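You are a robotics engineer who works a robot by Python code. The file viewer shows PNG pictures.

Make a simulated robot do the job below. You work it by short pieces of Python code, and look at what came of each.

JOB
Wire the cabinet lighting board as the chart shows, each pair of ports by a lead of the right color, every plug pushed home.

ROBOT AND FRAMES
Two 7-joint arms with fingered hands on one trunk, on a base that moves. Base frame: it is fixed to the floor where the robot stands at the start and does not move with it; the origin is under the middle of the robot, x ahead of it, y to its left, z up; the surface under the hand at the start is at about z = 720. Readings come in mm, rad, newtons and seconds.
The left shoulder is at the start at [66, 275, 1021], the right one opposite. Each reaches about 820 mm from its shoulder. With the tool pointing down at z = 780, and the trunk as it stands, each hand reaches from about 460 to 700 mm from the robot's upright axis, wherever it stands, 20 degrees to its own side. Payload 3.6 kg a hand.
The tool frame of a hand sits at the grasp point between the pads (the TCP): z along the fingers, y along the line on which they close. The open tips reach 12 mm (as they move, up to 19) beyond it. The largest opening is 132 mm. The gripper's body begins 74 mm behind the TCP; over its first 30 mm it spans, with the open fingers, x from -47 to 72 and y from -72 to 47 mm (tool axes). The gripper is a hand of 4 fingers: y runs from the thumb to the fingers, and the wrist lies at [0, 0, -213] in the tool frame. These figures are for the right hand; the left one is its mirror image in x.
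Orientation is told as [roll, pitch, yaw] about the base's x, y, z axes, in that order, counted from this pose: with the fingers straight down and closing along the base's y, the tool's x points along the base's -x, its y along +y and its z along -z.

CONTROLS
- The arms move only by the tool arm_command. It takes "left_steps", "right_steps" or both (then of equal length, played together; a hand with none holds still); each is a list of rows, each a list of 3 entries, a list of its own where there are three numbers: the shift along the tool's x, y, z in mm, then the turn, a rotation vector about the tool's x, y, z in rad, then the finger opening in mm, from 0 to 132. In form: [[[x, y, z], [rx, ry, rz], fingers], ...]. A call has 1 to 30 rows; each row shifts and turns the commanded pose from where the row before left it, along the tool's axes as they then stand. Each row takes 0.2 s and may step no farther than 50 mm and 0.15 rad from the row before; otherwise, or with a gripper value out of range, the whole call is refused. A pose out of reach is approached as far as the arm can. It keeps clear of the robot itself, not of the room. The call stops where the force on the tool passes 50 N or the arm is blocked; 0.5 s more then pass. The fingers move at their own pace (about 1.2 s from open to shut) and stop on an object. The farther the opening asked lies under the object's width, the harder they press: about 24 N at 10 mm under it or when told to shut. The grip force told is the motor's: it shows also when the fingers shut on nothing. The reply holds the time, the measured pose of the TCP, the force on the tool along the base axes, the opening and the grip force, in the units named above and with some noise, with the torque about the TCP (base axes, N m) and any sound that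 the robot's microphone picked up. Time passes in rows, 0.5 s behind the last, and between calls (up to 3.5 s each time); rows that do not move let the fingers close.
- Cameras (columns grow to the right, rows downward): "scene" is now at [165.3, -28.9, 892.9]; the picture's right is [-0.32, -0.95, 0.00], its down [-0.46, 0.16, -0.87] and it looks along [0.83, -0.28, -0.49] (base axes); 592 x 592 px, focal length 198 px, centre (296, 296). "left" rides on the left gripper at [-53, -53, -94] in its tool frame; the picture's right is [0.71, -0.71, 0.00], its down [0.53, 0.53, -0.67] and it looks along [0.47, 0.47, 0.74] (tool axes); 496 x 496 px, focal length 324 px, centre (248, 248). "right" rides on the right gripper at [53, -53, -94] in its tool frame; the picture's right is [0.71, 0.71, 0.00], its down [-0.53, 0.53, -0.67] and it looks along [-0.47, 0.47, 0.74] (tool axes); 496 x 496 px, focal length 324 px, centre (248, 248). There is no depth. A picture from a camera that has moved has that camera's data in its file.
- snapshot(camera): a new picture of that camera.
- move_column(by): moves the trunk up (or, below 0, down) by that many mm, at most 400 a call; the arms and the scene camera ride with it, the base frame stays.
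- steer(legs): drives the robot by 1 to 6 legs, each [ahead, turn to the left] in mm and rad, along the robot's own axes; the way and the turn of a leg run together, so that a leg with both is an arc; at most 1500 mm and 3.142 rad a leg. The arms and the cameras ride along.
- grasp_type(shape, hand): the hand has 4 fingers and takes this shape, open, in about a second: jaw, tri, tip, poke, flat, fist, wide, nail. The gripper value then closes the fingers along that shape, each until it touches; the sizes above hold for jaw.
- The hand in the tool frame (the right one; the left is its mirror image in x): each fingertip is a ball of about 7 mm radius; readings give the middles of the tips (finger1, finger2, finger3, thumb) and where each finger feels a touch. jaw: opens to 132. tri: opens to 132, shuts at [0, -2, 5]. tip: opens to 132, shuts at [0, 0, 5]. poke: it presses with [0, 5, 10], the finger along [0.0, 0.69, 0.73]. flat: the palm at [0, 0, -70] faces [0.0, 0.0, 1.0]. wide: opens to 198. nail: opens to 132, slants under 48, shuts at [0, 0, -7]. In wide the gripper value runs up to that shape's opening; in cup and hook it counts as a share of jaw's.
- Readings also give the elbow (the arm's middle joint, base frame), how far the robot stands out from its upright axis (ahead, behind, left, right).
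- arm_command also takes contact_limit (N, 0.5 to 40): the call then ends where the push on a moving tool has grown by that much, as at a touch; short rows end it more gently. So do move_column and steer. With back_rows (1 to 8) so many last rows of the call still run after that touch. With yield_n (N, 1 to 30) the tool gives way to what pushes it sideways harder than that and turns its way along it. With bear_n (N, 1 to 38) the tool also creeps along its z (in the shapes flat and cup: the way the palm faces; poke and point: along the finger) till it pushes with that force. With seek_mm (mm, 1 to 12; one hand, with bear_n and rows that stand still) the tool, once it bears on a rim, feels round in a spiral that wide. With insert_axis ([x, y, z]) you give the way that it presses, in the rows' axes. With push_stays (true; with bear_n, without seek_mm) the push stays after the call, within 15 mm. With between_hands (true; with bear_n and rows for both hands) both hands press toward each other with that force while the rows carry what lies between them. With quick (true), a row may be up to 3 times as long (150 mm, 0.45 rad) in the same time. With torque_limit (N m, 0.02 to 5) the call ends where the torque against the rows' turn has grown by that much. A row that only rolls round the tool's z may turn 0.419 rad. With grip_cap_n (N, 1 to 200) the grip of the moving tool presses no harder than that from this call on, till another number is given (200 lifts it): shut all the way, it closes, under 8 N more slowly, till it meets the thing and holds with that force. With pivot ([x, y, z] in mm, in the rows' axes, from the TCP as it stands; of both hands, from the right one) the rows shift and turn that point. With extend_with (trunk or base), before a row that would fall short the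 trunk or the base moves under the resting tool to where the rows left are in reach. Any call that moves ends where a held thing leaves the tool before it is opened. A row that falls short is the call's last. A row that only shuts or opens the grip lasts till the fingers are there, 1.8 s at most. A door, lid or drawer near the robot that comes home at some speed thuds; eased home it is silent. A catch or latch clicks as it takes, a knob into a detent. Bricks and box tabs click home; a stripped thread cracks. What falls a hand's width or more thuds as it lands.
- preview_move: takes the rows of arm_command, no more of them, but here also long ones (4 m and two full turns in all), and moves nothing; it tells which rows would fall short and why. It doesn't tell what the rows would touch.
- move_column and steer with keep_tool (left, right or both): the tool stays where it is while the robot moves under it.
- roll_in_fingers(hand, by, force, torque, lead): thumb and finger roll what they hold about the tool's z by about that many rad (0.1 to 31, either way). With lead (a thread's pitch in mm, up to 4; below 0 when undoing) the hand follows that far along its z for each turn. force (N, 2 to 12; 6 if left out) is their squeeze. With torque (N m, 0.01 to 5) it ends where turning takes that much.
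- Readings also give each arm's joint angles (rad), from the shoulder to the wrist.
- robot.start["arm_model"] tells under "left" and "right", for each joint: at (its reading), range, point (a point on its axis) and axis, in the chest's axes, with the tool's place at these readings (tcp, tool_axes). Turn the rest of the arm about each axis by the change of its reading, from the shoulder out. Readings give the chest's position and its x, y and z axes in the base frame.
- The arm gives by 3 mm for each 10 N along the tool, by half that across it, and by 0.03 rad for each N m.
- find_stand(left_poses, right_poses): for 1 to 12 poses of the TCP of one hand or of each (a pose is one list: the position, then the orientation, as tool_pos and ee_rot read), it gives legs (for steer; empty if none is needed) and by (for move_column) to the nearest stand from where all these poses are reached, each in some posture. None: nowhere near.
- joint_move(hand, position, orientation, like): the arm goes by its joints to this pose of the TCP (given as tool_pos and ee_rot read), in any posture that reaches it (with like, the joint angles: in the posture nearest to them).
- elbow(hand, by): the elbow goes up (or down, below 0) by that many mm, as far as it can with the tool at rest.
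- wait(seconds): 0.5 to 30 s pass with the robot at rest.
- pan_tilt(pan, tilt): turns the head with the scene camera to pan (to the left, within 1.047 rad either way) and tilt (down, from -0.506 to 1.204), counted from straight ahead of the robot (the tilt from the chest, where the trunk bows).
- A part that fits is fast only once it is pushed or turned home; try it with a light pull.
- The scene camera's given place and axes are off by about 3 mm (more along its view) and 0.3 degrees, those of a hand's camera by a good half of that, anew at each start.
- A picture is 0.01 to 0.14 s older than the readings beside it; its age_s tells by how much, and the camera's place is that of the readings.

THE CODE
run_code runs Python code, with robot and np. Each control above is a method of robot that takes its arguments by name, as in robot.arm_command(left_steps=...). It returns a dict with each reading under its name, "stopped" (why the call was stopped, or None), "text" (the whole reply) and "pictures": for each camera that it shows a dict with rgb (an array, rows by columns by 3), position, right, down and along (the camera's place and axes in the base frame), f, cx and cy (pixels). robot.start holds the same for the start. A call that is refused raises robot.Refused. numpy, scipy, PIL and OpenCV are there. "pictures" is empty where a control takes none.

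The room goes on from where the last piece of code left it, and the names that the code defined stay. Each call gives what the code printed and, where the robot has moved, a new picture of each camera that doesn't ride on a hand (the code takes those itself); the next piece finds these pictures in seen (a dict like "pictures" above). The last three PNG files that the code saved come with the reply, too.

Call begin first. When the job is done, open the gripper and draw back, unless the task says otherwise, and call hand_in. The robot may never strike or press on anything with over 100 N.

Request:
begin()

```text
The code runs in /workdir/runs/start0.
clock: 0.0
left_tool_pos: [417.9, -38.5, 989.8]
left_ee_rot: [-0.001, -0.001, -0.001]
left_contact_force: [0.8, 1.2, -0.3]
left_torque: [-0.01, 0.0, -0.02]
left_opening: 132.0
left_grasp_force: 0.0
left_shape: jaw
left_fingertips: [[-72.5, -0.4, 4.6], [0.2, 72.7, 4.6], [72.8, 0.4, 4.7], [-0.6, -72.4, 4.1]]
left_joint angles: [1.937, 0.351, -0.986, 1.354, -1.379, 1.901, -0.089]
left_elbow: [364.4, 230.4, 1109.0]
right_tool_pos: [389.0, -448.4, 1037.4]
right_ee_rot: [0.0, 0.002, 0.0]
right_contact_force: [-0.2, 0.1, 0.1]
right_torque: [0.01, -0.01, 0.0]
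right_opening: 132.0
right_grasp_force: 0.0
right_shape: jaw
right_fingertips: [[72.3, -0.1, 4.7], [-0.6, 71.5, 4.5], [-72.6, 0.4, 5.5], [0.1, -73.1, 5.6]]
right_joint angles: [1.67, 1.696, -0.976, 1.73, -1.164, 2.011, 2.119]
right_elbow: [155.5, -559.1, 1120.0]
trunk travel left (down, up): [-275.0, 401.0]
robot x, y, heading: [-2.1, 0.4, -0.002]
stands out: [498.0, 250.0, 344.0, 627.0]
chest position: [25.2, -0.6, 996.7]
chest axes: [[0.9932, 0.0, -0.116], [0.0, 1.0, 0.0001], [0.116, -0.0001, 0.9932]]
head pan, tilt: [-0.325, 0.511]
at 0 s; pictures: scene
```

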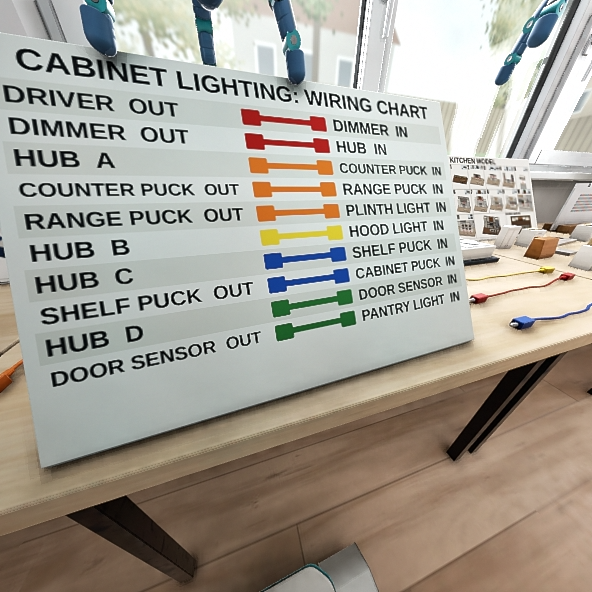

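```python
from PIL import Image
import json, time
print(robot.start.keys())
print(robot.start['arm_model'])
def save(p,name,scale=1):
    im=Image.fromarray(p['rgb'])
    if scale!=1: im=im.resize((int(im.width*scale),int(im.height*scale)),Image.LANCZOS)
    im.save(name)
for c in ['left','right']:
    r=robot.snapshot(camera=c)
    p=r['pictures'][c]
    print({k:v for k,v in p.items() if k!='rgb'})
    save(p,c+'.png',2)
print(r['text'])
save(robot.start['pictures']['scene'],'scene.png',2)
```

```text
dict_keys(['stopped', 'text', 'clock', 'left_tool_pos', 'left_ee_rot', 'left_contact_force', 'left_torque', 'left_opening', 'left_grasp_force', 'left_shape', 'left_fingertips', 'left_joint angles', 'left_elbow', 'right_tool_pos', 'right_ee_rot', 'right_contact_force', 'right_torque', 'right_opening', 'right_grasp_force', 'right_shape', 'right_fingertips', 'right_joint angles', 'right_elbow', 'trunk travel left (down, up)', 'robot x, y, heading', 'stands out', 'chest position', 'chest axes', 'head pan, tilt', 'pictures', 'arm_model'])
{'left': {'at': [1.93644, 0.35151, -0.98594, 1.35525, -1.37846, 1.90049, -0.08849], 'range': [[-1.15192, 2.96706], [-0.40143, 2.56563], [-2.56563, 2.56563], [0.03491, 2.51327], [-2.86234, 2.86234], [-2.00713, 2.00713], [-3.00197, 3.00197]], 'point': [[18.9, 214.6, 1.4], [37.7, 274.6, 27.5], [124.9, 269.3, 60.9], [323.9, 229.3, 146.6], [355.7, 146.7, 185.7], [364.6, -37.8, 250.6], [371.0, -37.8, 196.0]], 'axis': [[0.0003, -0.9554, -0.2955], [-0.3584, -0.2759, 0.8919], [-0.9323, 0.0563, -0.3573], [0.3255, -0.2997, -0.8968], [-0.0455, 0.9424, -0.3315], [0.9893, 0.0887, 0.1163], [-0.1167, 0.0001, 0.9932]], 'slides': [False, False, False, False, False, False, False], 'tcp': [389.4, -37.8, 39.1], 'tool_axes': [[-0.9932, -0.0004, -0.1167], [-0.0004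, 1.0, -0.0001], [0.1167, -0.0001, -0.9932]]}, 'right': {'at': [1.67115, 1.69576, -0.97546, 1.72997, -1.16413, 2.01149, 2.11866], 'range': [[-1.15192, 2.96706], [-0.40143, 2.56563], [-2.56563, 2.56563], [0.03491, 2.51327], [-2.86234, 2.86234], [-2.00713, 2.00713], [-3.00197, 3.00197]], 'point': [[18.9, -214.5, 1.4], [38.9, -276.0, 22.6], [55.1, -363.6, 51.4], [114.9, -558.4, 135.2], [189.5, -540.4, 194.0], [330.0, -448.1, 294.5], [336.4, -448.2, 239.9]], 'axis': [[-0.0003, -0.9553, 0.2956], [0.1011, -0.2941, -0.9504], [0.173, -0.9356, 0.3079], [-0.6331, 0.1338, 0.7624], [0.7175, 0.471, 0.5132], [-0.5172, 0.8537, -0.0605], [0.116, -0.0001, -0.9933]], 'slides': [False, False, False, False, False, False, False], 'tcp': [354.7, -448.2, 83.1], 'tool_axes': [[-0.9933, 0.0001, -0.116], [0.0001, 1.0, -0.0001], [0.116, -0.0001, -0.9933]]}}
{'position': array([ 471.1,  -90.1, 1082.7]), 'right': array([-7.080e-01, -7.062e-01, -4.000e-04]), 'down': array([-0.5251,  0.5262,  0.6689]), 'along': array([-0.4722,  0.4739, -0.7433]), 'f': 323.5, 'cx': 248.0, 'cy': 248.0, 'age_s': 0.109}
{'position': array([ 333.8, -500.8, 1130.4]), 'right': array([-0.707 ,  0.7072,  0.0015]), 'down': array([0.5263, 0.5248, 0.6691]), 'along': array([ 0.4724,  0.4738, -0.7432]), 'f': 323.5, 'cx': 248.0, 'cy': 248.0, 'age_s': 0.124}
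taken
at 0 s; pictures: left.png, right.png, scene.png
```

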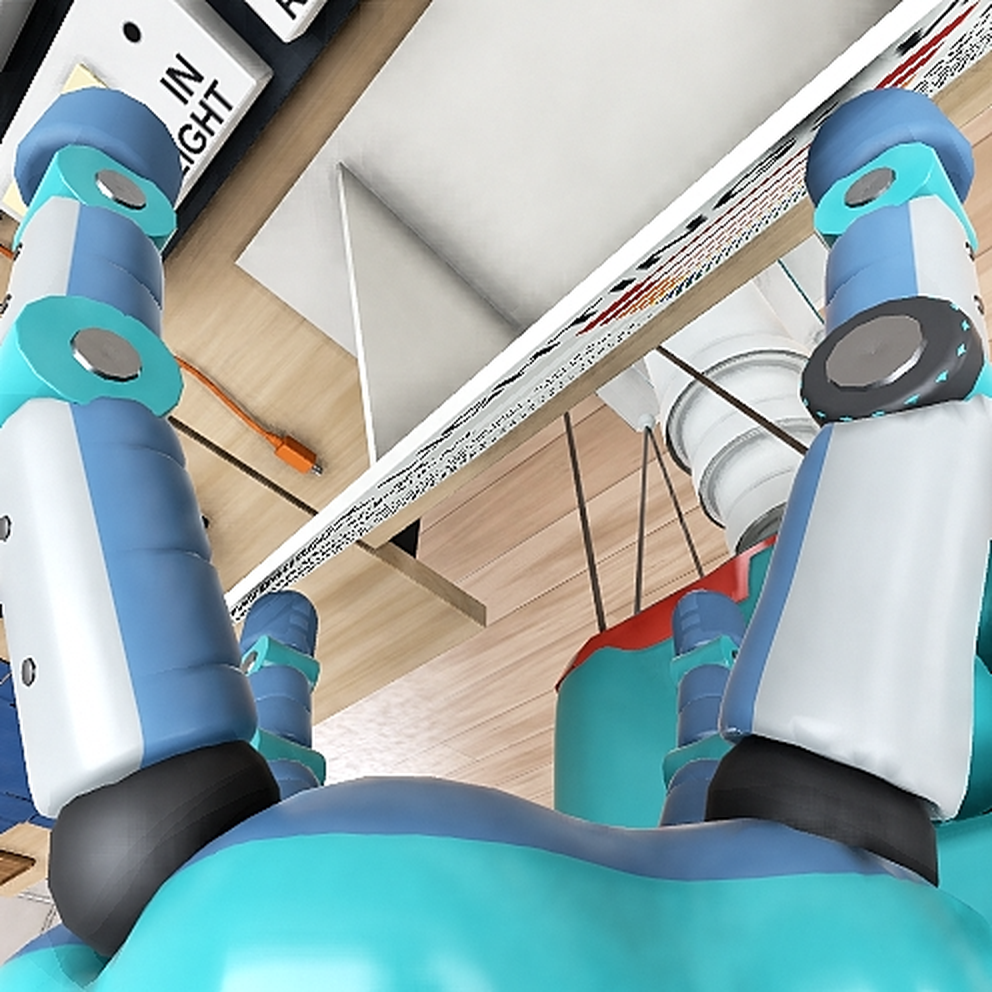

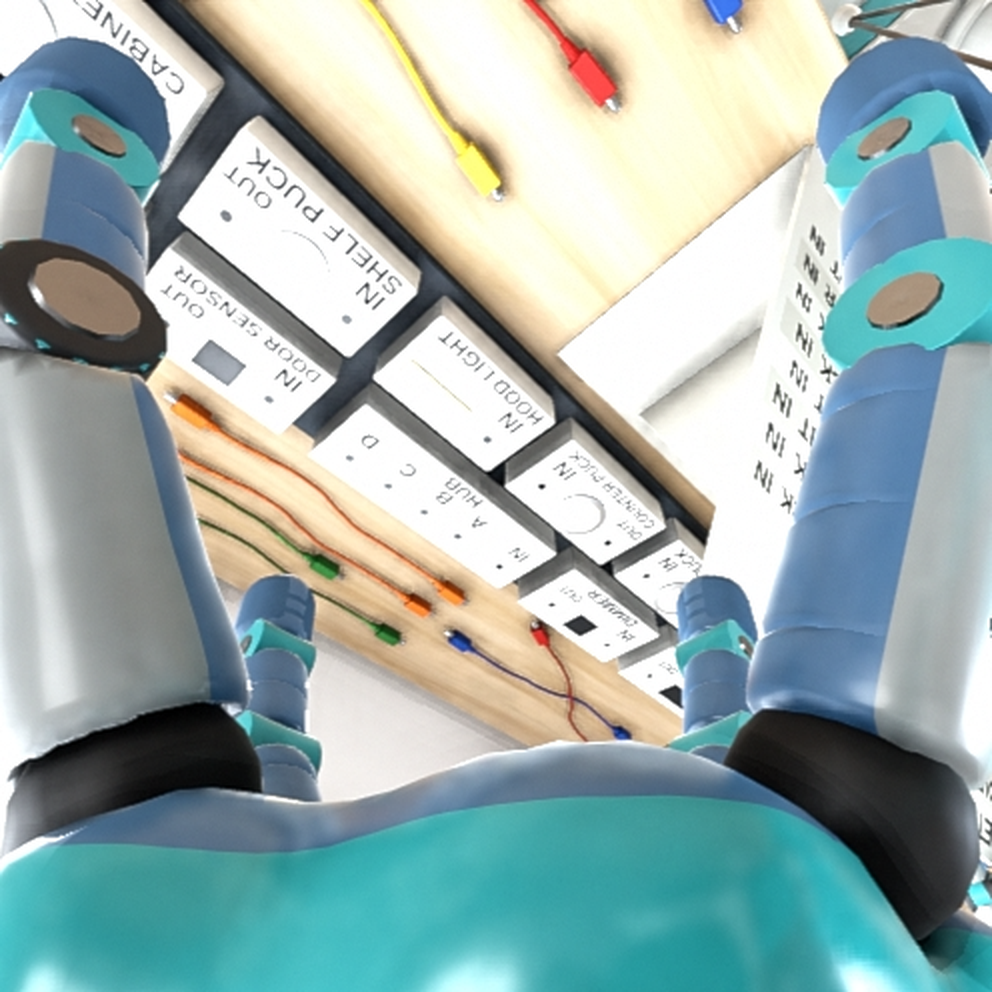

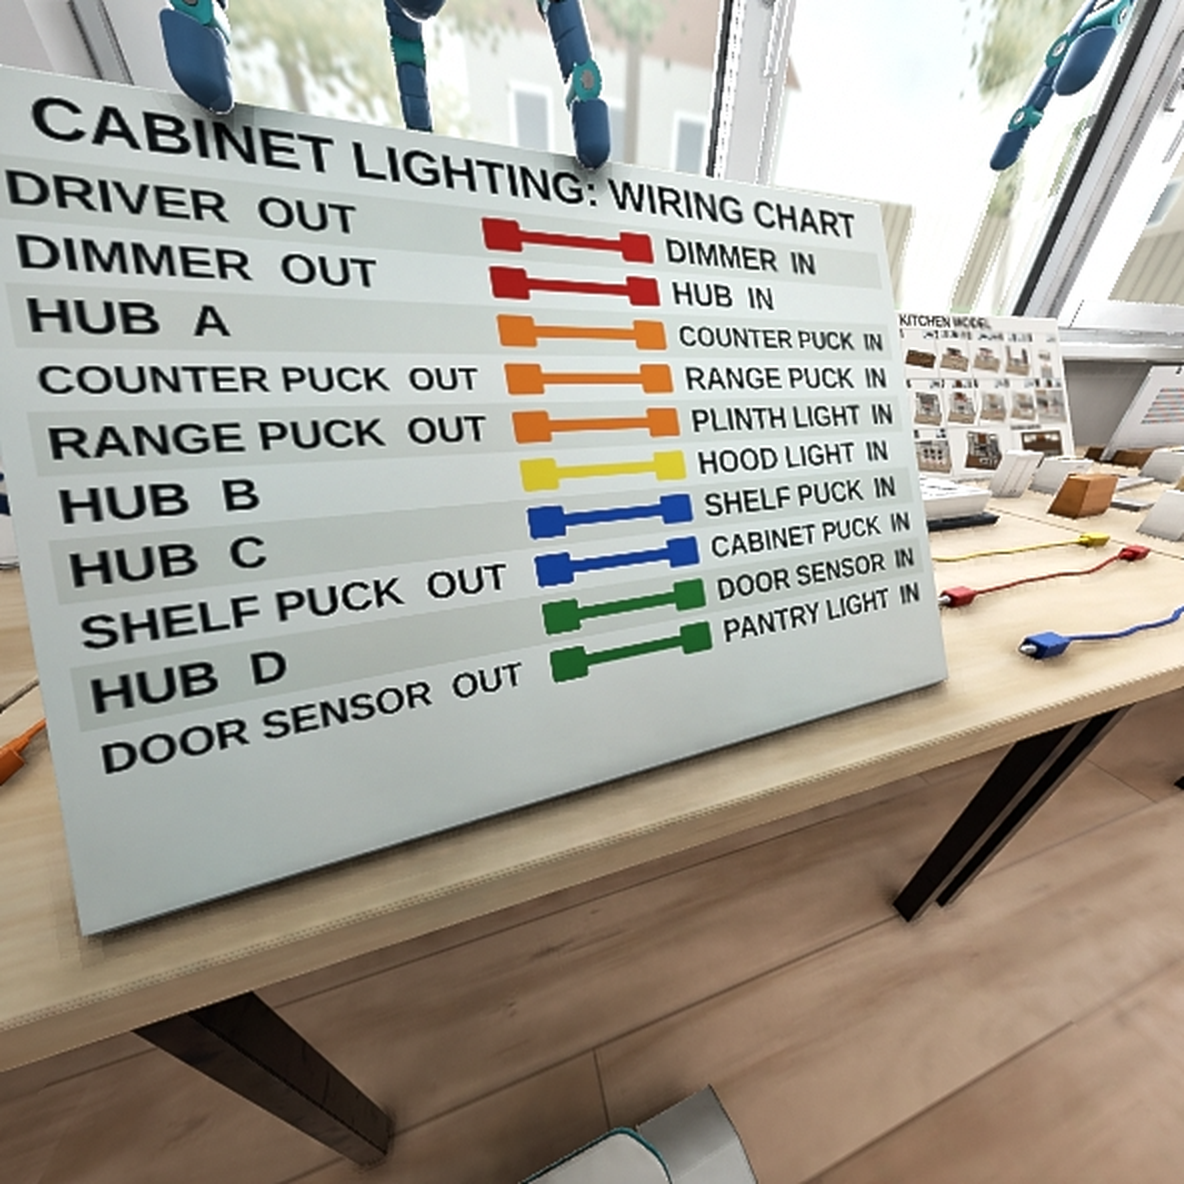

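```python
r=robot.move_column(by=380)
print(r['text'])
r=robot.pan_tilt(pan=0,tilt=0.85)
print(r['text'])
```

```text
clock: 5.3
left_tool_pos: [418.5, -38.5, 1368.0]
left_ee_rot: [0.001, 0.004, 0.002]
left_contact_force: [-0.6, 0.2, 0.2]
left_torque: [-0.04, 0.02, -0.02]
left_opening: 132.0
left_grasp_force: 0.1
left_shape: jaw
left_fingertips: [[-72.5, -0.4, 4.6], [0.2, 72.7, 4.6], [72.8, 0.4, 4.7], [-0.6, -72.4, 4.1]]
left_joint angles: [1.894, 0.335, -1.108, 1.239, -1.311, 1.819, -0.208]
left_elbow: [329.2, 225.7, 1505.6]
right_tool_pos: [388.4, -447.6, 1416.4]
right_ee_rot: [0.0, 0.002, 0.0]
right_contact_force: [0.2, 0.5, -0.3]
right_torque: [0.01, 0.01, 0.01]
right_opening: 132.0
right_grasp_force: 0.2
right_shape: jaw
right_fingertips: [[72.3, -0.1, 4.7], [-0.6, 71.5, 4.5], [-72.6, 0.4, 5.5], [0.1, -73.1, 5.6]]
right_joint angles: [1.562, 1.587, -0.988, 1.642, -1.216, 2.014, 2.093]
right_elbow: [153.8, -552.4, 1496.7]
trunk travel left (down, up): [-655.0, 21.0]
robot x, y, heading: [-2.1, 0.4, -0.002]
stands out: [498.0, 250.0, 344.0, 618.0]
chest position: [1.8, -1.0, 1376.0]
chest axes: [[1.0, 0.0, -0.0009], [0.0, 1.0, 0.0], [0.0009, 0.0, 1.0]]
head pan, tilt: [-0.325, 0.511]
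clock: 6.5
left_tool_pos: [418.3, -38.7, 1368.4]
left_ee_rot: [0.001, 0.004, 0.002]
left_contact_force: [-0.7, 0.1, 0.3]
left_torque: [0.0, -0.01, 0.02]
left_opening: 132.0
left_grasp_force: 0.1
left_shape: jaw
left_fingertips: [[-72.5, -0.4, 4.6], [0.2, 72.7, 4.6], [72.8, 0.4, 4.7], [-0.6, -72.4, 4.1]]
left_joint angles: [1.895, 0.335, -1.108, 1.239, -1.311, 1.819, -0.208]
left_elbow: [328.7, 225.7, 1505.2]
right_tool_pos: [388.3, -447.7, 1416.9]
right_ee_rot: [0.0, 0.001, 0.0]
right_contact_force: [0.1, -0.2, 0.5]
right_torque: [0.02, 0.0, 0.02]
right_opening: 132.0
right_grasp_force: 0.1
right_shape: jaw
right_fingertips: [[72.3, -0.1, 4.7], [-0.6, 71.5, 4.5], [-72.6, 0.4, 5.5], [0.1, -73.1, 5.6]]
right_joint angles: [1.564, 1.585, -0.988, 1.642, -1.216, 2.014, 2.091]
right_elbow: [150.2, -553.3, 1499.7]
trunk travel left (down, up): [-655.0, 21.0]
robot x, y, heading: [-2.1, 0.4, -0.002]
stands out: [498.0, 250.0, 344.0, 619.0]
chest position: [1.7, -1.1, 1376.0]
chest axes: [[1.0, 0.0, -0.0008], [0.0, 1.0, 0.0001], [0.0008, -0.0001, 1.0]]
head pan, tilt: [0.0, 0.85]
at 7 s; pictures: scene
```

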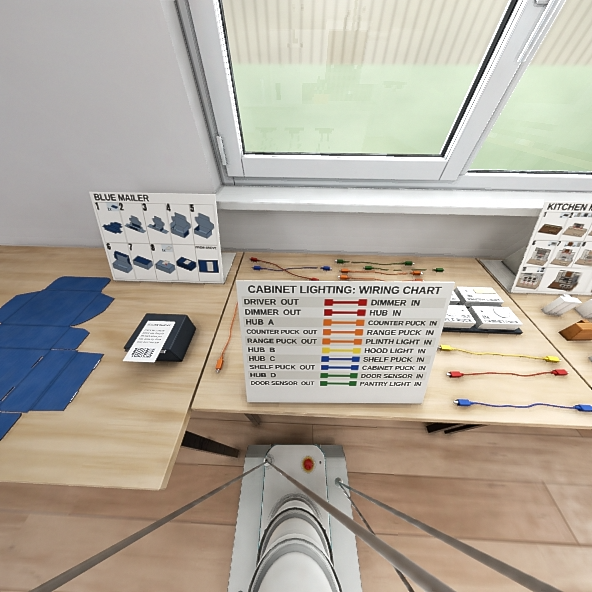

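```python
from scipy.spatial.transform import Rotation as Rot
import cv2
p=seen['scene']
print({k:v for k,v in p.items() if k!='rgb'})
def crop(p,x0,y0,x1,y1,name,scale=3):
    im=Image.fromarray(p['rgb']).crop((x0,y0,x1,y1)); im=im.resize((int(im.width*scale),int(im.height*scale)),Image.LANCZOS); im.save(name)
crop(p,180,220,592,450,'a.png',3.5)
R0=np.array([[-1,0,0],[0,1,0],[0,0,-1.]])
def rpy2R(e): return Rot.from_euler('xyz',e).as_matrix()@R0
def R2rpy(R): return Rot.from_matrix(R@R0.T).as_euler('xyz')
def ray(p,u,v):
    d=p['along']+p['right']*(u-p['cx'])/p['f']+p['down']*(v-p['cy'])/p['f']
    return np.array(p['position'],float),d/np.linalg.norm(d)
def onz(p,u,v,z):
    o,d=ray(p,u,v); return o+d*(z-o[2])/d[2]
def proj(p,X):
    X=np.array(X,float)-p['position']
    return np.stack([p['cx']+p['f']*(X@p['right'])/(X@p['along']),p['cy']+p['f']*(X@p['down'])/(X@p['along'])],-1)
def tri(obs):
    A=np.zeros((3,3));b=np.zeros(3)
    for p,u,v in obs:
        o,d=ray(p,u,v);M=np.eye(3)-np.outer(d,d);A+=M;b+=M@o
    X=np.linalg.solve(A,b)
    return X,[np.round(proj(p,X)-[u,v],1).tolist() for p,u,v in obs]
p0=robot.start['pictures']['scene']
np.set_printoptions(precision=2,suppress=True,linewidth=150)
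print('chart bl',tri([(p0,42,467),(p,247,402)]))
print('chart br',tri([(p0,473,340),(p,423,403)]))
print('chart tr',tri([(p0,438,101),(p,455,282)]))
for n,uv in dict(tl=(194,409),tb=(243,253),tbr=(476,258),f=(592,428)).items(): print(n,onz(p,*uv,720))
pH=p
```

```text
{'position': array([ 1.5420e+02, -1.0000e-01,  1.2508e+03]), 'right': array([-1.e-04, -1.e+00, -1.e-04]), 'down': array([-7.522e-01,  1.000e-04, -6.589e-01]), 'along': array([ 0.6589,  0.    , -0.7522]), 'f': 198.4, 'cx': 296.0, 'cy': 296.0, 'age_s': 0.123}
chart bl (array([277.71, 117.14, 724.11]), [[-2.1, 2.0], [0.3, -0.4]])
chart br (array([ 276.7 , -307.44,  718.38]), [[0.8, 0.3], [-0.3, -0.4]])
chart tr (array([ 424.58, -303.01,  983.41]), [[0.9, -0.2], [-0.5, -0.2]])
tl [262.74 241.97 720.  ]
tb [870.18 232.58 720.  ]
tbr [ 834.88 -769.29  720.  ]
f [ 224.76 -665.14  720.  ]
at 7 s; pictures: a.png
```

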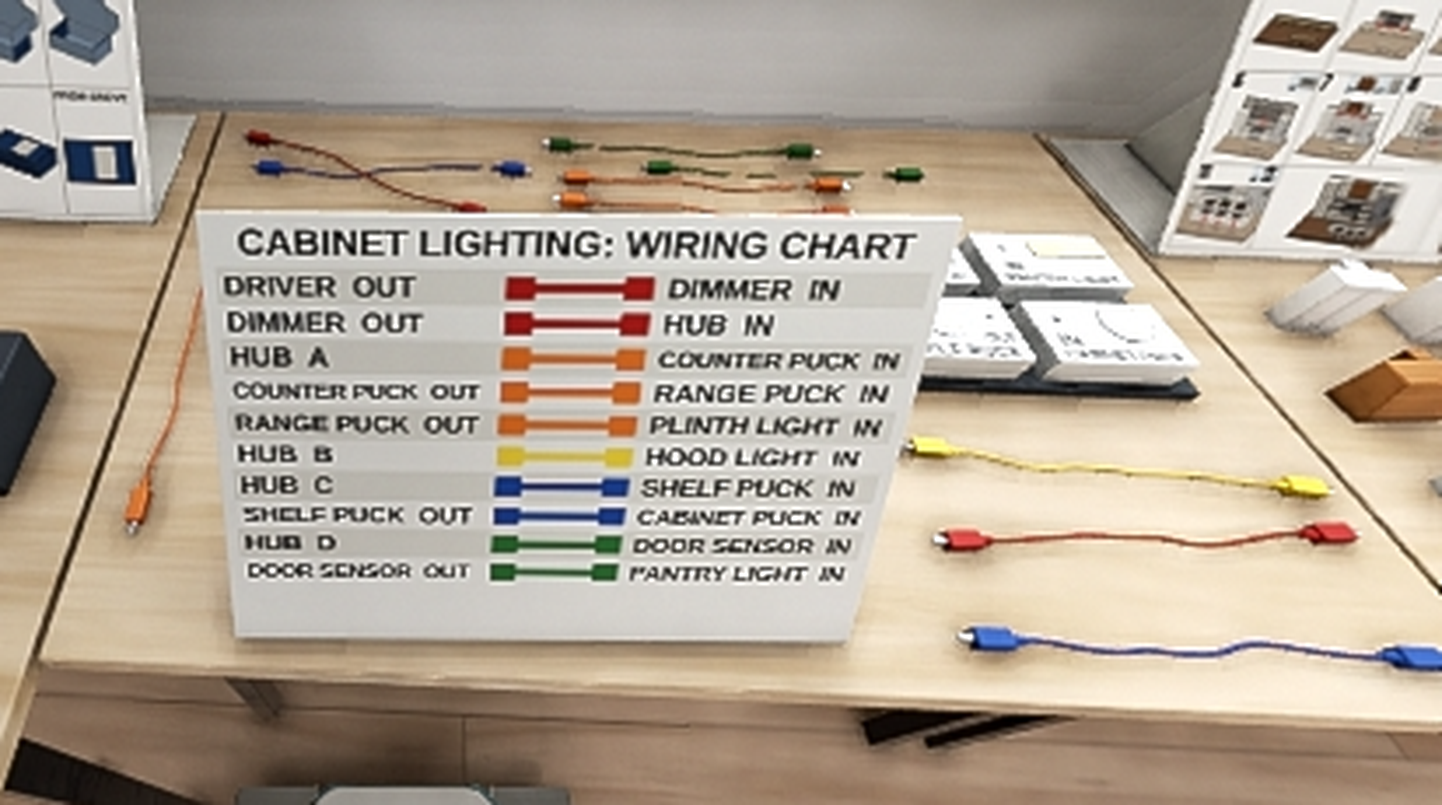

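```python
np.set_printoptions(precision=3,suppress=True,linewidth=150)
AM=robot.start['arm_model']
S={'r':r}
def upd(r):
    if 'left_tool_pos' in r: S['r']=r
    return r
def pose(h,r=None):
    r=r or S['r']; return np.array(r[h+'_tool_pos'],float),rpy2R(r[h+'_ee_rot'])
def chest(r=None):
    r=r or S['r']; return np.array(r['chest position'],float),np.array(r['chest axes'],float).T
def fk(h,q,ch=None):
    m=AM[h]; R=np.eye(3); t=np.zeros(3); pts=[];axs=[]
    for i in range(7):
        a=np.array(m['axis'][i]);a=a/np.linalg.norm(a);pp=np.array(m['point'][i])
        pts.append(R@pp+t);axs.append(R@a)
        Ri=Rot.from_rotvec(a*(q[i]-m['at'][i])).as_matrix()
        t=R@(pp-Ri@pp)+t;R=R@Ri
    T=R@np.array(m['tcp'])+t; RT=R@np.array(m['tool_axes']).T
    c,C=ch if ch is not None else chest()
    return C@T+c,C@RT,np.array(pts)@C.T+c,np.array(axs)@C.T
for h in ['left','right']:
    T,RT,pts,axs=fk(h,r[h+'_joint angles']); print(T,pose(h)[0]);print(RT);print(pts)
CAM={'right':(np.array([53,-53,-94.]),np.array([[.7071,.7071,0],[-.5256,.5256,-.6690],[-.4730,.4730,.7433]]).T),
     'left':(np.array([-53,-53,-94.]),np.array([[.7071,-.7071,0],[.5256,.5256,-.6690],[.4730,.4730,.7433]]).T)}
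def campose(h,pos,along,up):
    a=np.array(along,float);a/=np.linalg.norm(a);d=-np.array(up,float);d-=a*(d@a);d/=np.linalg.norm(d);rt=np.cross(d,a)
    Rc=np.stack([rt,d,a],1);R=Rc@CAM[h][1].T
    R=Rot.from_matrix(R).as_matrix()
    return np.array(pos,float)-R@CAM[h][0],R
def rows_to(P0,Ra,P1,Rb,op,step=40,rstep=0.12,nmin=1):
    rv=Rot.from_matrix(Ra.T@Rb).as_rotvec()
    n=int(max(nmin,np.ceil(np.linalg.norm(P1-P0)/step),np.ceil(np.linalg.norm(rv)/rstep)))
    rows=[];R=Ra.copy()
    for i in range(n):
        rows.append([(R.T@(P1-P0)/n).tolist(),(rv/n).tolist(),float(op)]);R=R@Rot.from_rotvec(rv/n).as_matrix()
    return rows
for up in [(1,0,0),(0,1,0),(0,-1,0),(-1,0,0),(1,-1,0),(-1,-1,0)]:
    P,R=campose('right',[560,-450,1150],[0,0,-1],up)
    rows=rows_to(*pose('right'),P,R,132,step=50,rstep=.15)
    pr=robot.preview_move(right_steps=rows)
    print(up,P,R2rpy(R),pr['text'])
print(pr.keys())
```

```text
[ 417.119  -38.949 1369.836] [ 418.3  -38.7 1368.4]
[[-1.    -0.002 -0.001]
 [-0.002  1.     0.002]
 [ 0.001  0.002 -1.   ]]
[[  20.601  213.5   1377.406]
 [  39.704  273.73  1402.746]
 [ 128.302  268.023 1432.161]
 [ 331.882  226.192 1505.31 ]
 [ 377.777  146.36  1535.032]
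 [ 417.349  -39.342 1582.785]
 [ 417.287  -39.242 1527.811]]
[ 387.59  -448.647 1417.602] [ 388.3 -447.7 1416.9]
[[-1.    -0.002  0.001]
 [-0.002  1.     0.001]
 [-0.001  0.001 -1.   ]]
[[  20.601 -215.6   1377.363]
 [  40.723 -277.738 1396.484]
 [  67.116 -363.616 1422.832]
 [ 152.157 -552.673 1497.469]
 [ 234.158 -537.042 1546.235]
 [ 387.409 -448.818 1630.44 ]
 [ 387.474 -448.849 1575.467]]
(1, 0, 0) [ 567.169 -450.    1029.989] [-0.567  0.493  2.21 ] every row is in reach
right fingertips at the last pose, as now bent (base frame): [[607.0, -501.0, 1062.0], [531.0, -501.0, 994.0], [532.0, -400.0, 994.0], [608.0, -399.0, 1063.0]]
(0, 1, 0) [ 560.    -442.831 1029.989] [-0.567  0.493 -2.502] right hand would fall short: row 14, 15, 16, 17 (row 14: joint 7 at its end (1 is at the shoulder); short by 9.0 mm and 0.052 rad; the last pose is in reach with the trunk moved by -150.0 mm; with extend_with the robot looks for a place from which the rows are in reach)
right fingertips at the last pose, as now bent (base frame): [[610.0, -402.0, 1062.0], [610.0, -478.0, 994.0], [509.0, -478.0, 994.0], [508.0, -402.0, 1063.0]]
(0, -1, 0) [ 560.    -457.169 1029.989] [-0.567  0.493  0.639] every row is in reach
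right fingertips at the last pose, as now bent (base frame): [[508.0, -499.0, 1062.0], [508.0, -423.0, 994.0], [610.0, -423.0, 994.0], [611.0, -499.0, 1063.0]]
(-1, 0, 0) [ 552.831 -450.    1029.989] [-0.567  0.493 -0.932] right hand would fall short: row 7, 8, 9 (row 7: the arm is stretched; short by 21.0 mm and 0.052 rad; no clear posture reaches the last pose from here; it does with the base 200.0 mm ahead and 0.0 to the left; with extend_with the robot looks for a place from which the rows are in reach)
right fingertips at the last pose, as now bent (base frame): [[511.0, -400.0, 1062.0], [587.0, -400.0, 994.0], [587.0, -502.0, 994.0], [510.0, -502.0, 1063.0]]
(1, -1, 0) [ 565.069 -455.069 1029.989] [-0.567  0.493  1.425] every row is in reach
right fingertips at the last pose, as now bent (base frame): [[557.0, -521.0, 1062.0], [504.0, -467.0, 994.0], [576.0, -395.0, 994.0], [630.0, -449.0, 1063.0]]
(-1, -1, 0) [ 554.931 -455.069 1029.989] [-0.567  0.493 -0.146] right hand would fall short: row 8, 9 (row 8: the arm is stretched; short by 11.0 mm and 0.017 rad; no clear posture reaches the last pose from here; it does with the base 100.0 mm ahead and 0.0 to the left; it does with the tool turned by [0.07, -0.454, 0.244] rad about the base axes; with extend_with the robot looks for a place from which the rows are in reach)
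right fingertips at the last pose, as now bent (base frame): [[489.0, -449.0, 1062.0], [543.0, -395.0, 994.0], [615.0, -467.0, 994.0], [561.0, -522.0, 1063.0]]
dict_keys(['stopped', 'text', 'right hand would fall short', 'right fingertips at the last pose, as now bent (base frame)', 'pictures'])
at 7 s; pictures: scene
```

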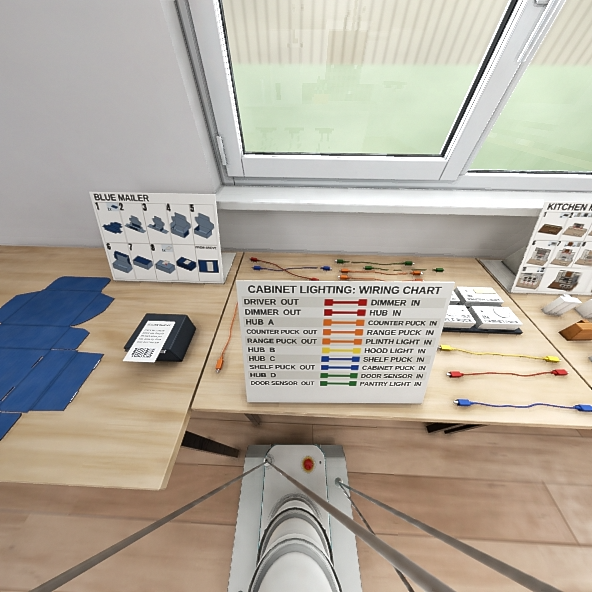

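```python
upd(robot.pan_tilt(pan=-0.13,tilt=-0.5))
ims=[];ims2=[]
for sh in ['jaw','tri','tip','nail']:
    r=upd(robot.grasp_type(shape=sh,hand='left'))
    print(sh,r['left_opening'],r['left_fingertips'])
    for op in [40,14]:
        r=upd(robot.arm_command(left_steps=[[[0,0,0],[0,0,0],op]]))
        print('  ',op,r['left_opening'],r['left_fingertips'],r['pictures'].keys())
    ims.append(np.array(Image.fromarray(robot.snapshot(camera='scene')['pictures']['scene']['rgb'][150:400,170:420]).resize((496,496),Image.LANCZOS)))
    ims2.append(robot.snapshot(camera='left')['pictures']['left']['rgb'])
Image.fromarray(np.vstack([np.hstack(ims),np.hstack(ims2)])).save('a.png')
```

```text
jaw 132.0 [[-72.5, -0.4, 4.6], [0.2, 72.7, 4.6], [72.8, 0.4, 4.7], [-0.6, -72.4, 4.1]]
   40 39.1 [[-27.5, -0.2, 4.9], [-0.4, 27.3, 4.8], [27.1, -0.3, 3.9], [-0.2, -27.0, 4.7]] dict_keys([])
   14 14.7 [[-5.6, 0.1, 1.0], [0.1, 7.3, 2.1], [6.1, -0.4, 0.9], [1.1, -8.1, 2.0]] dict_keys([])
tri 130.8 [[-71.0, 0.0, 5.8], [-0.3, 70.0, 6.1], [70.6, -0.3, 6.3], [0.4, -71.8, 6.0]]
   40 38.2 [[-25.2, -0.2, 5.0], [-0.5, 24.8, 4.8], [25.1, 0.1, 5.5], [0.5, -26.3, 5.5]] dict_keys([])
   14 13.0 [[-13.2, 0.3, 5.1], [0.0, 13.2, 5.1], [12.8, 0.3, 5.6], [0.1, -12.9, 5.4]] dict_keys([])
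tip 124.6 [[-92.5, 0.2, -6.1], [0.5, 71.3, 6.0], [92.8, -0.4, -5.8], [-0.5, -72.0, 5.4]]
   40 38.6 [[-95.8, -1.0, -9.8], [0.4, 26.3, 5.0], [95.1, 0.4, -10.4], [-0.1, -25.5, 4.7]] dict_keys([])
   14 13.7 [[-94.1, 0.4, -6.1], [-1.1, 12.9, 4.9], [95.9, 0.0, -8.4], [-0.1, -12.6, 4.3]] dict_keys([])
nail 130.9 [[-90.9, -0.1, -5.1], [-0.1, 70.3, 5.5], [96.0, 0.0, -10.3], [-0.1, -71.7, 6.1]]
   40 38.6 [[-92.3, -0.3, -6.0], [-0.2, 23.9, -7.1], [95.5, 0.3, -9.2], [0.1, -26.4, -7.2]] dict_keys([])
   14 12.3 [[-96.6, 0.3, -9.2], [0.0, 11.7, -6.8], [93.2, 0.5, -6.8], [0.2, -13.4, -7.0]] dict_keys([])
at 28 s; pictures: scene, a.png
```

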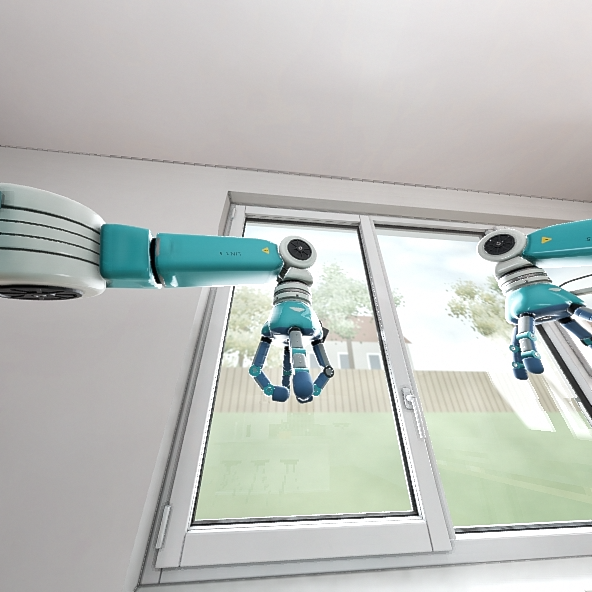

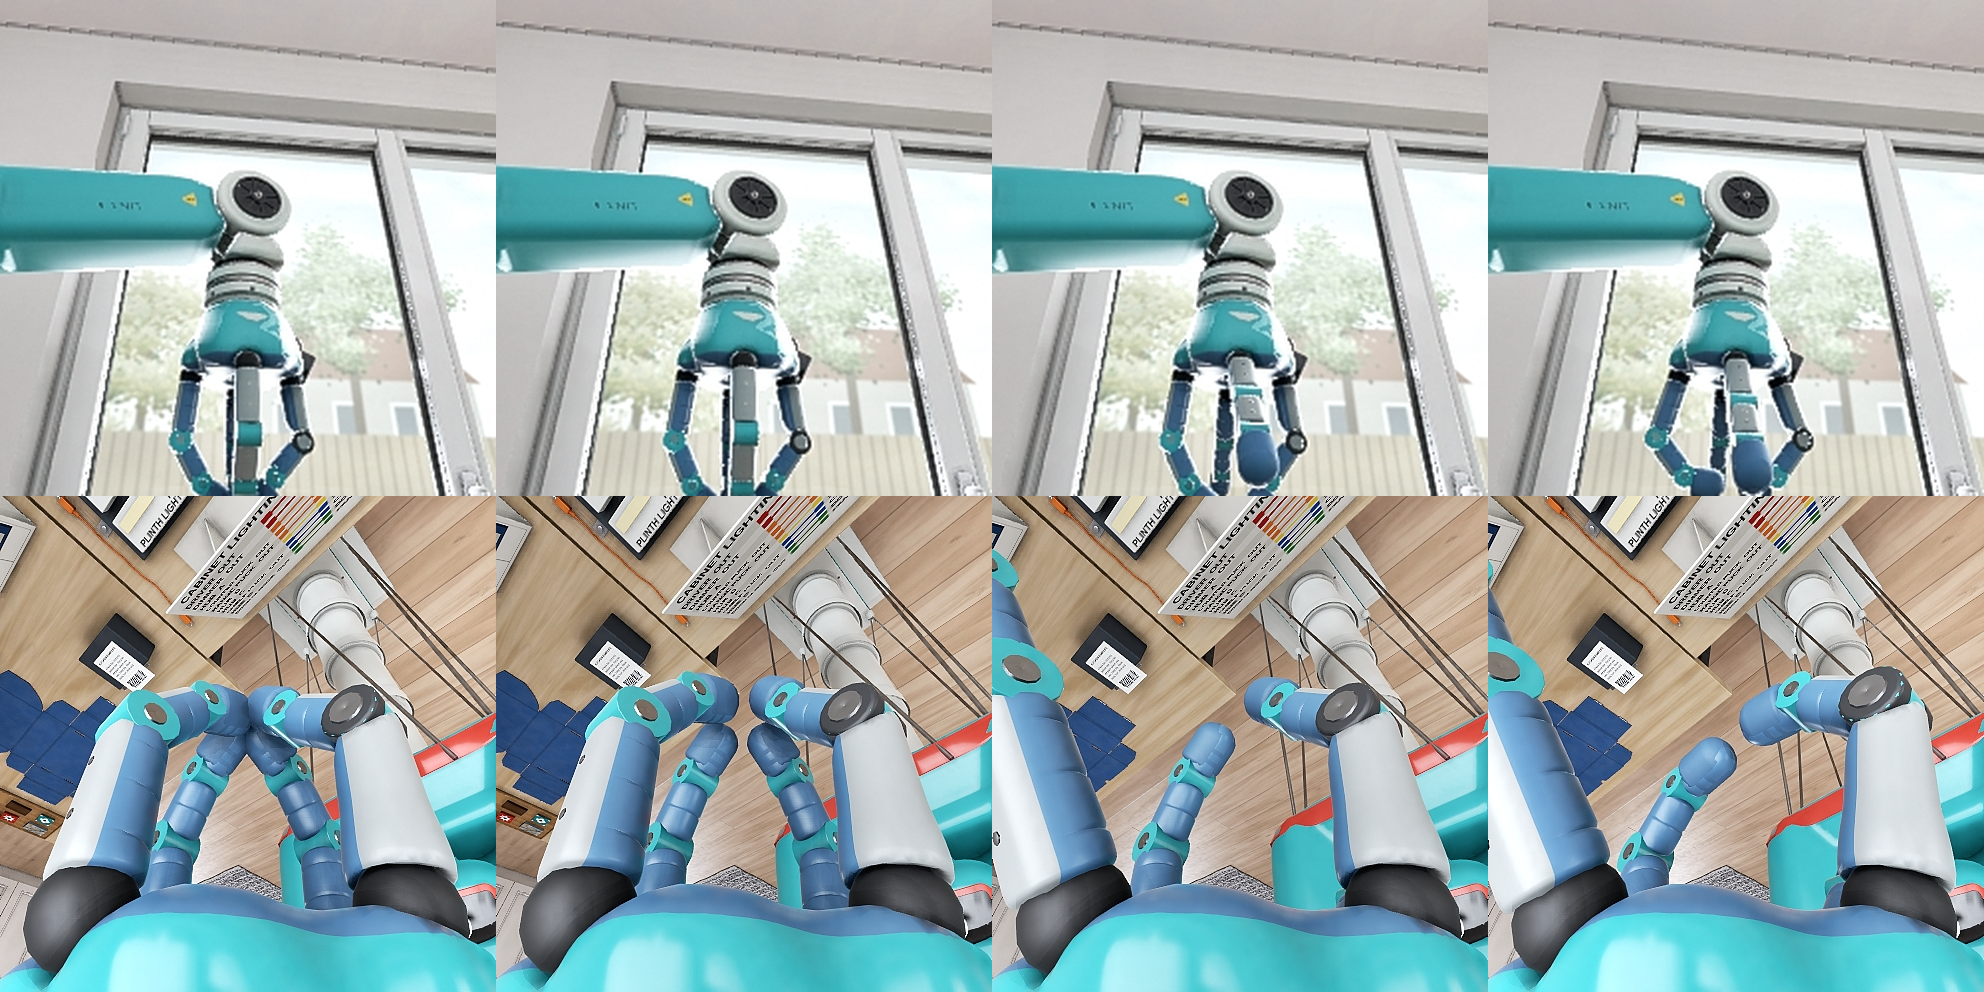

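```python
OP={'left':14,'right':132}
def brief(r,h):
    print(h,'pos',r[h+'_tool_pos'],'rot',r[h+'_ee_rot'],'F',r[h+'_contact_force'],'op',r[h+'_opening'],'gf',r[h+'_grasp_force'],'elb',r[h+'_elbow'],'stop',r['stopped'])
def extra(r):
    keys=[k for k in r if k not in robot.start and k not in('pictures',)]
    for k in keys: print('   ',k,':',r[k])
def goto(h,P,R=None,op=None,step=40,rstep=0.12,nmin=1,quiet=False,check=True,**kw):
    P0,Ra=pose(h)
    if R is None: R=Ra
    if op is None: op=OP[h]
    rows=rows_to(P0,Ra,np.array(P,float),R,op,step,rstep,nmin)
    if check and len(rows)<=30 and 'extend_with' not in kw:
        pr=robot.preview_move(**{h+'_steps':rows})
        if 'every row is in reach' not in pr['text']:
            raise RuntimeError(pr['text'])
    OP[h]=op
    for i in range(0,len(rows),30):
        r=upd(robot.arm_command(**{h+'_steps':rows[i:i+30]},**kw))
        if r['stopped']: break
    if not quiet or r['stopped']: brief(r,h)
    extra(r)
    return r
def snap(c):
    return robot.snapshot(camera=c)['pictures'][c]
upd(robot.pan_tilt(pan=-0.3,tilt=0.7))
upd(robot.grasp_type(shape='wide',hand='right')); OP['right']=198
P,R=campose('right',[580,-450,1200],[0,0,-1],(1,0,0))
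goto('right',P,R)
print(S['r']['right_joint angles'])
pA=snap('right');save(pA,'a.png',2)
```

```text
right pos [586.2, -451.9, 1081.1] rot [-0.565, 0.49, 2.204] F [0.0, -0.3, -0.4] op 196.0 gf 0.1 elb [201.3, -546.0, 1367.9] stop None
    right joints allow a turn about the tool's z of : [4.014, -4.189]
[1.007, 1.307, -1.393, 1.573, -2.248, 0.541, 0.169]
at 35 s; pictures: scene, a.png
```

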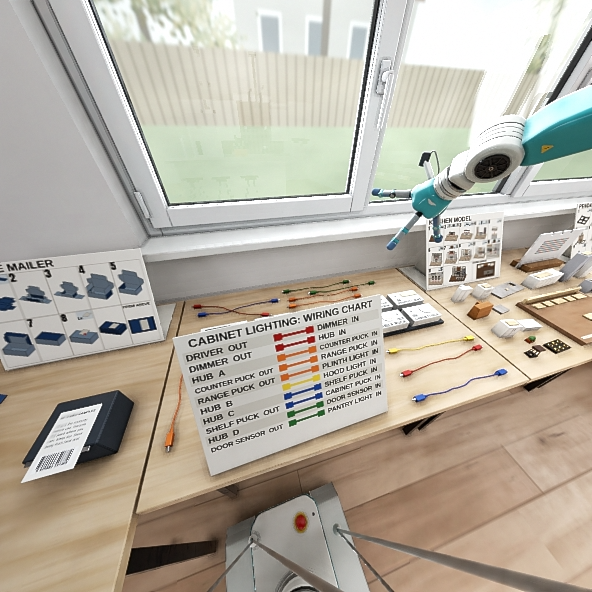

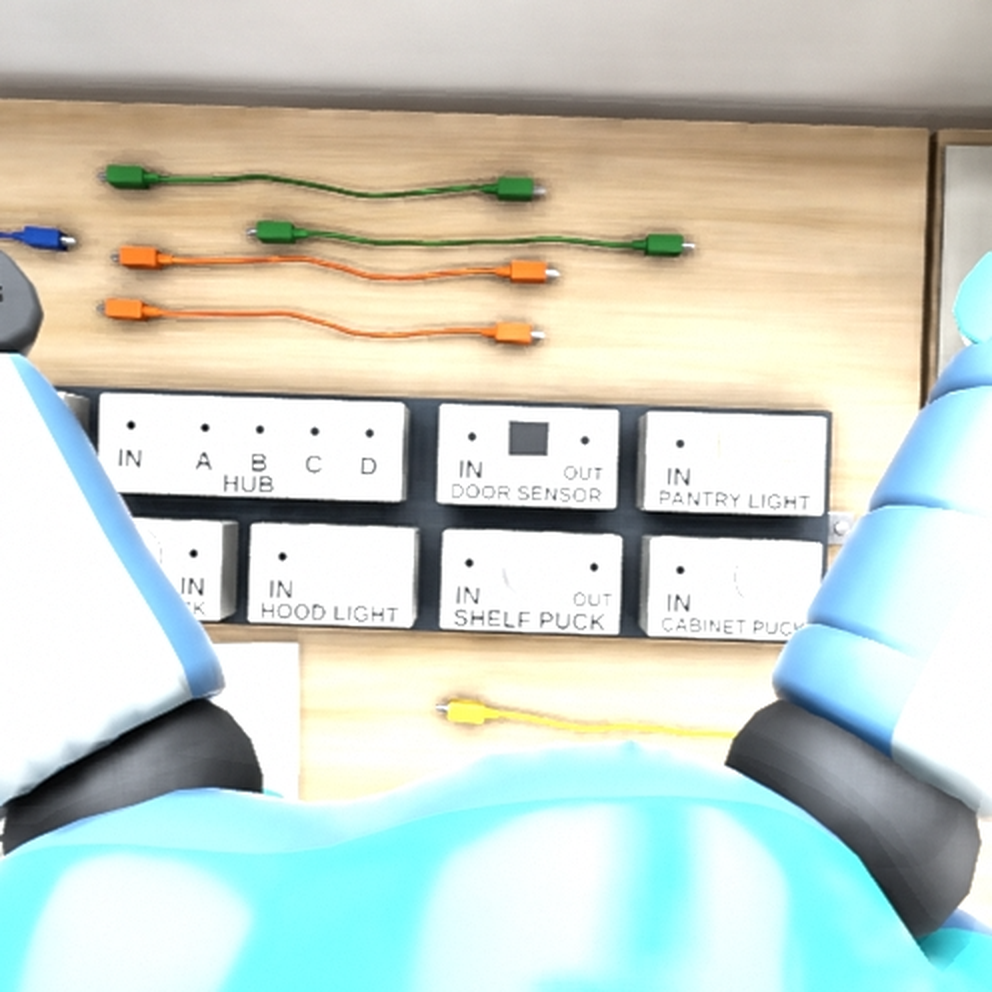

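```python
upd(robot.grasp_type(shape='wide',hand='left')); OP['left']=198
goto('left',[450,150,1330])
P,R=campose('left',[590,50,1200],[0,0,-1],(1,0,0))
goto('left',P,R)
print(S['r']['left_joint angles'])
pL=snap('left');save(pL,'b.png',2)
P,R=campose('right',[580,-250,1200],[0,0,-1],(1,0,0))
goto('right',P,R)
pB=snap('right');save(pB,'a.png',2)
```

```text
left pos [451.2, 145.8, 1334.6] rot [-0.001, 0.004, 0.002] F [0.5, -0.2, 0.5] op 195.6 gf 0.0 elb [317.6, 395.6, 1486.3] stop None
    left joints allow a turn about the tool's z of : [2.618, -3.491]
left pos [598.1, 52.3, 1079.1] rot [-0.57, -0.496, 0.929] F [-0.1, -0.1, -0.1] op 195.7 gf 0.0 elb [341.1, 305.2, 1317.5] stop None
    left joints allow a turn about the tool's z of : [3.84, -2.618]
[1.297, 0.408, -1.459, 1.396, -2.531, 1.171, 0.728]
right pos [582.6, -247.9, 1077.7] rot [-0.57, 0.492, 2.213] F [0.1, 0.4, 0.9] op 196.0 gf 0.1 elb [272.7, -471.7, 1316.0] stop None
    right joints allow a turn about the tool's z of : [3.142, -4.712]
at 43 s; pictures: scene, b.png, a.png
```

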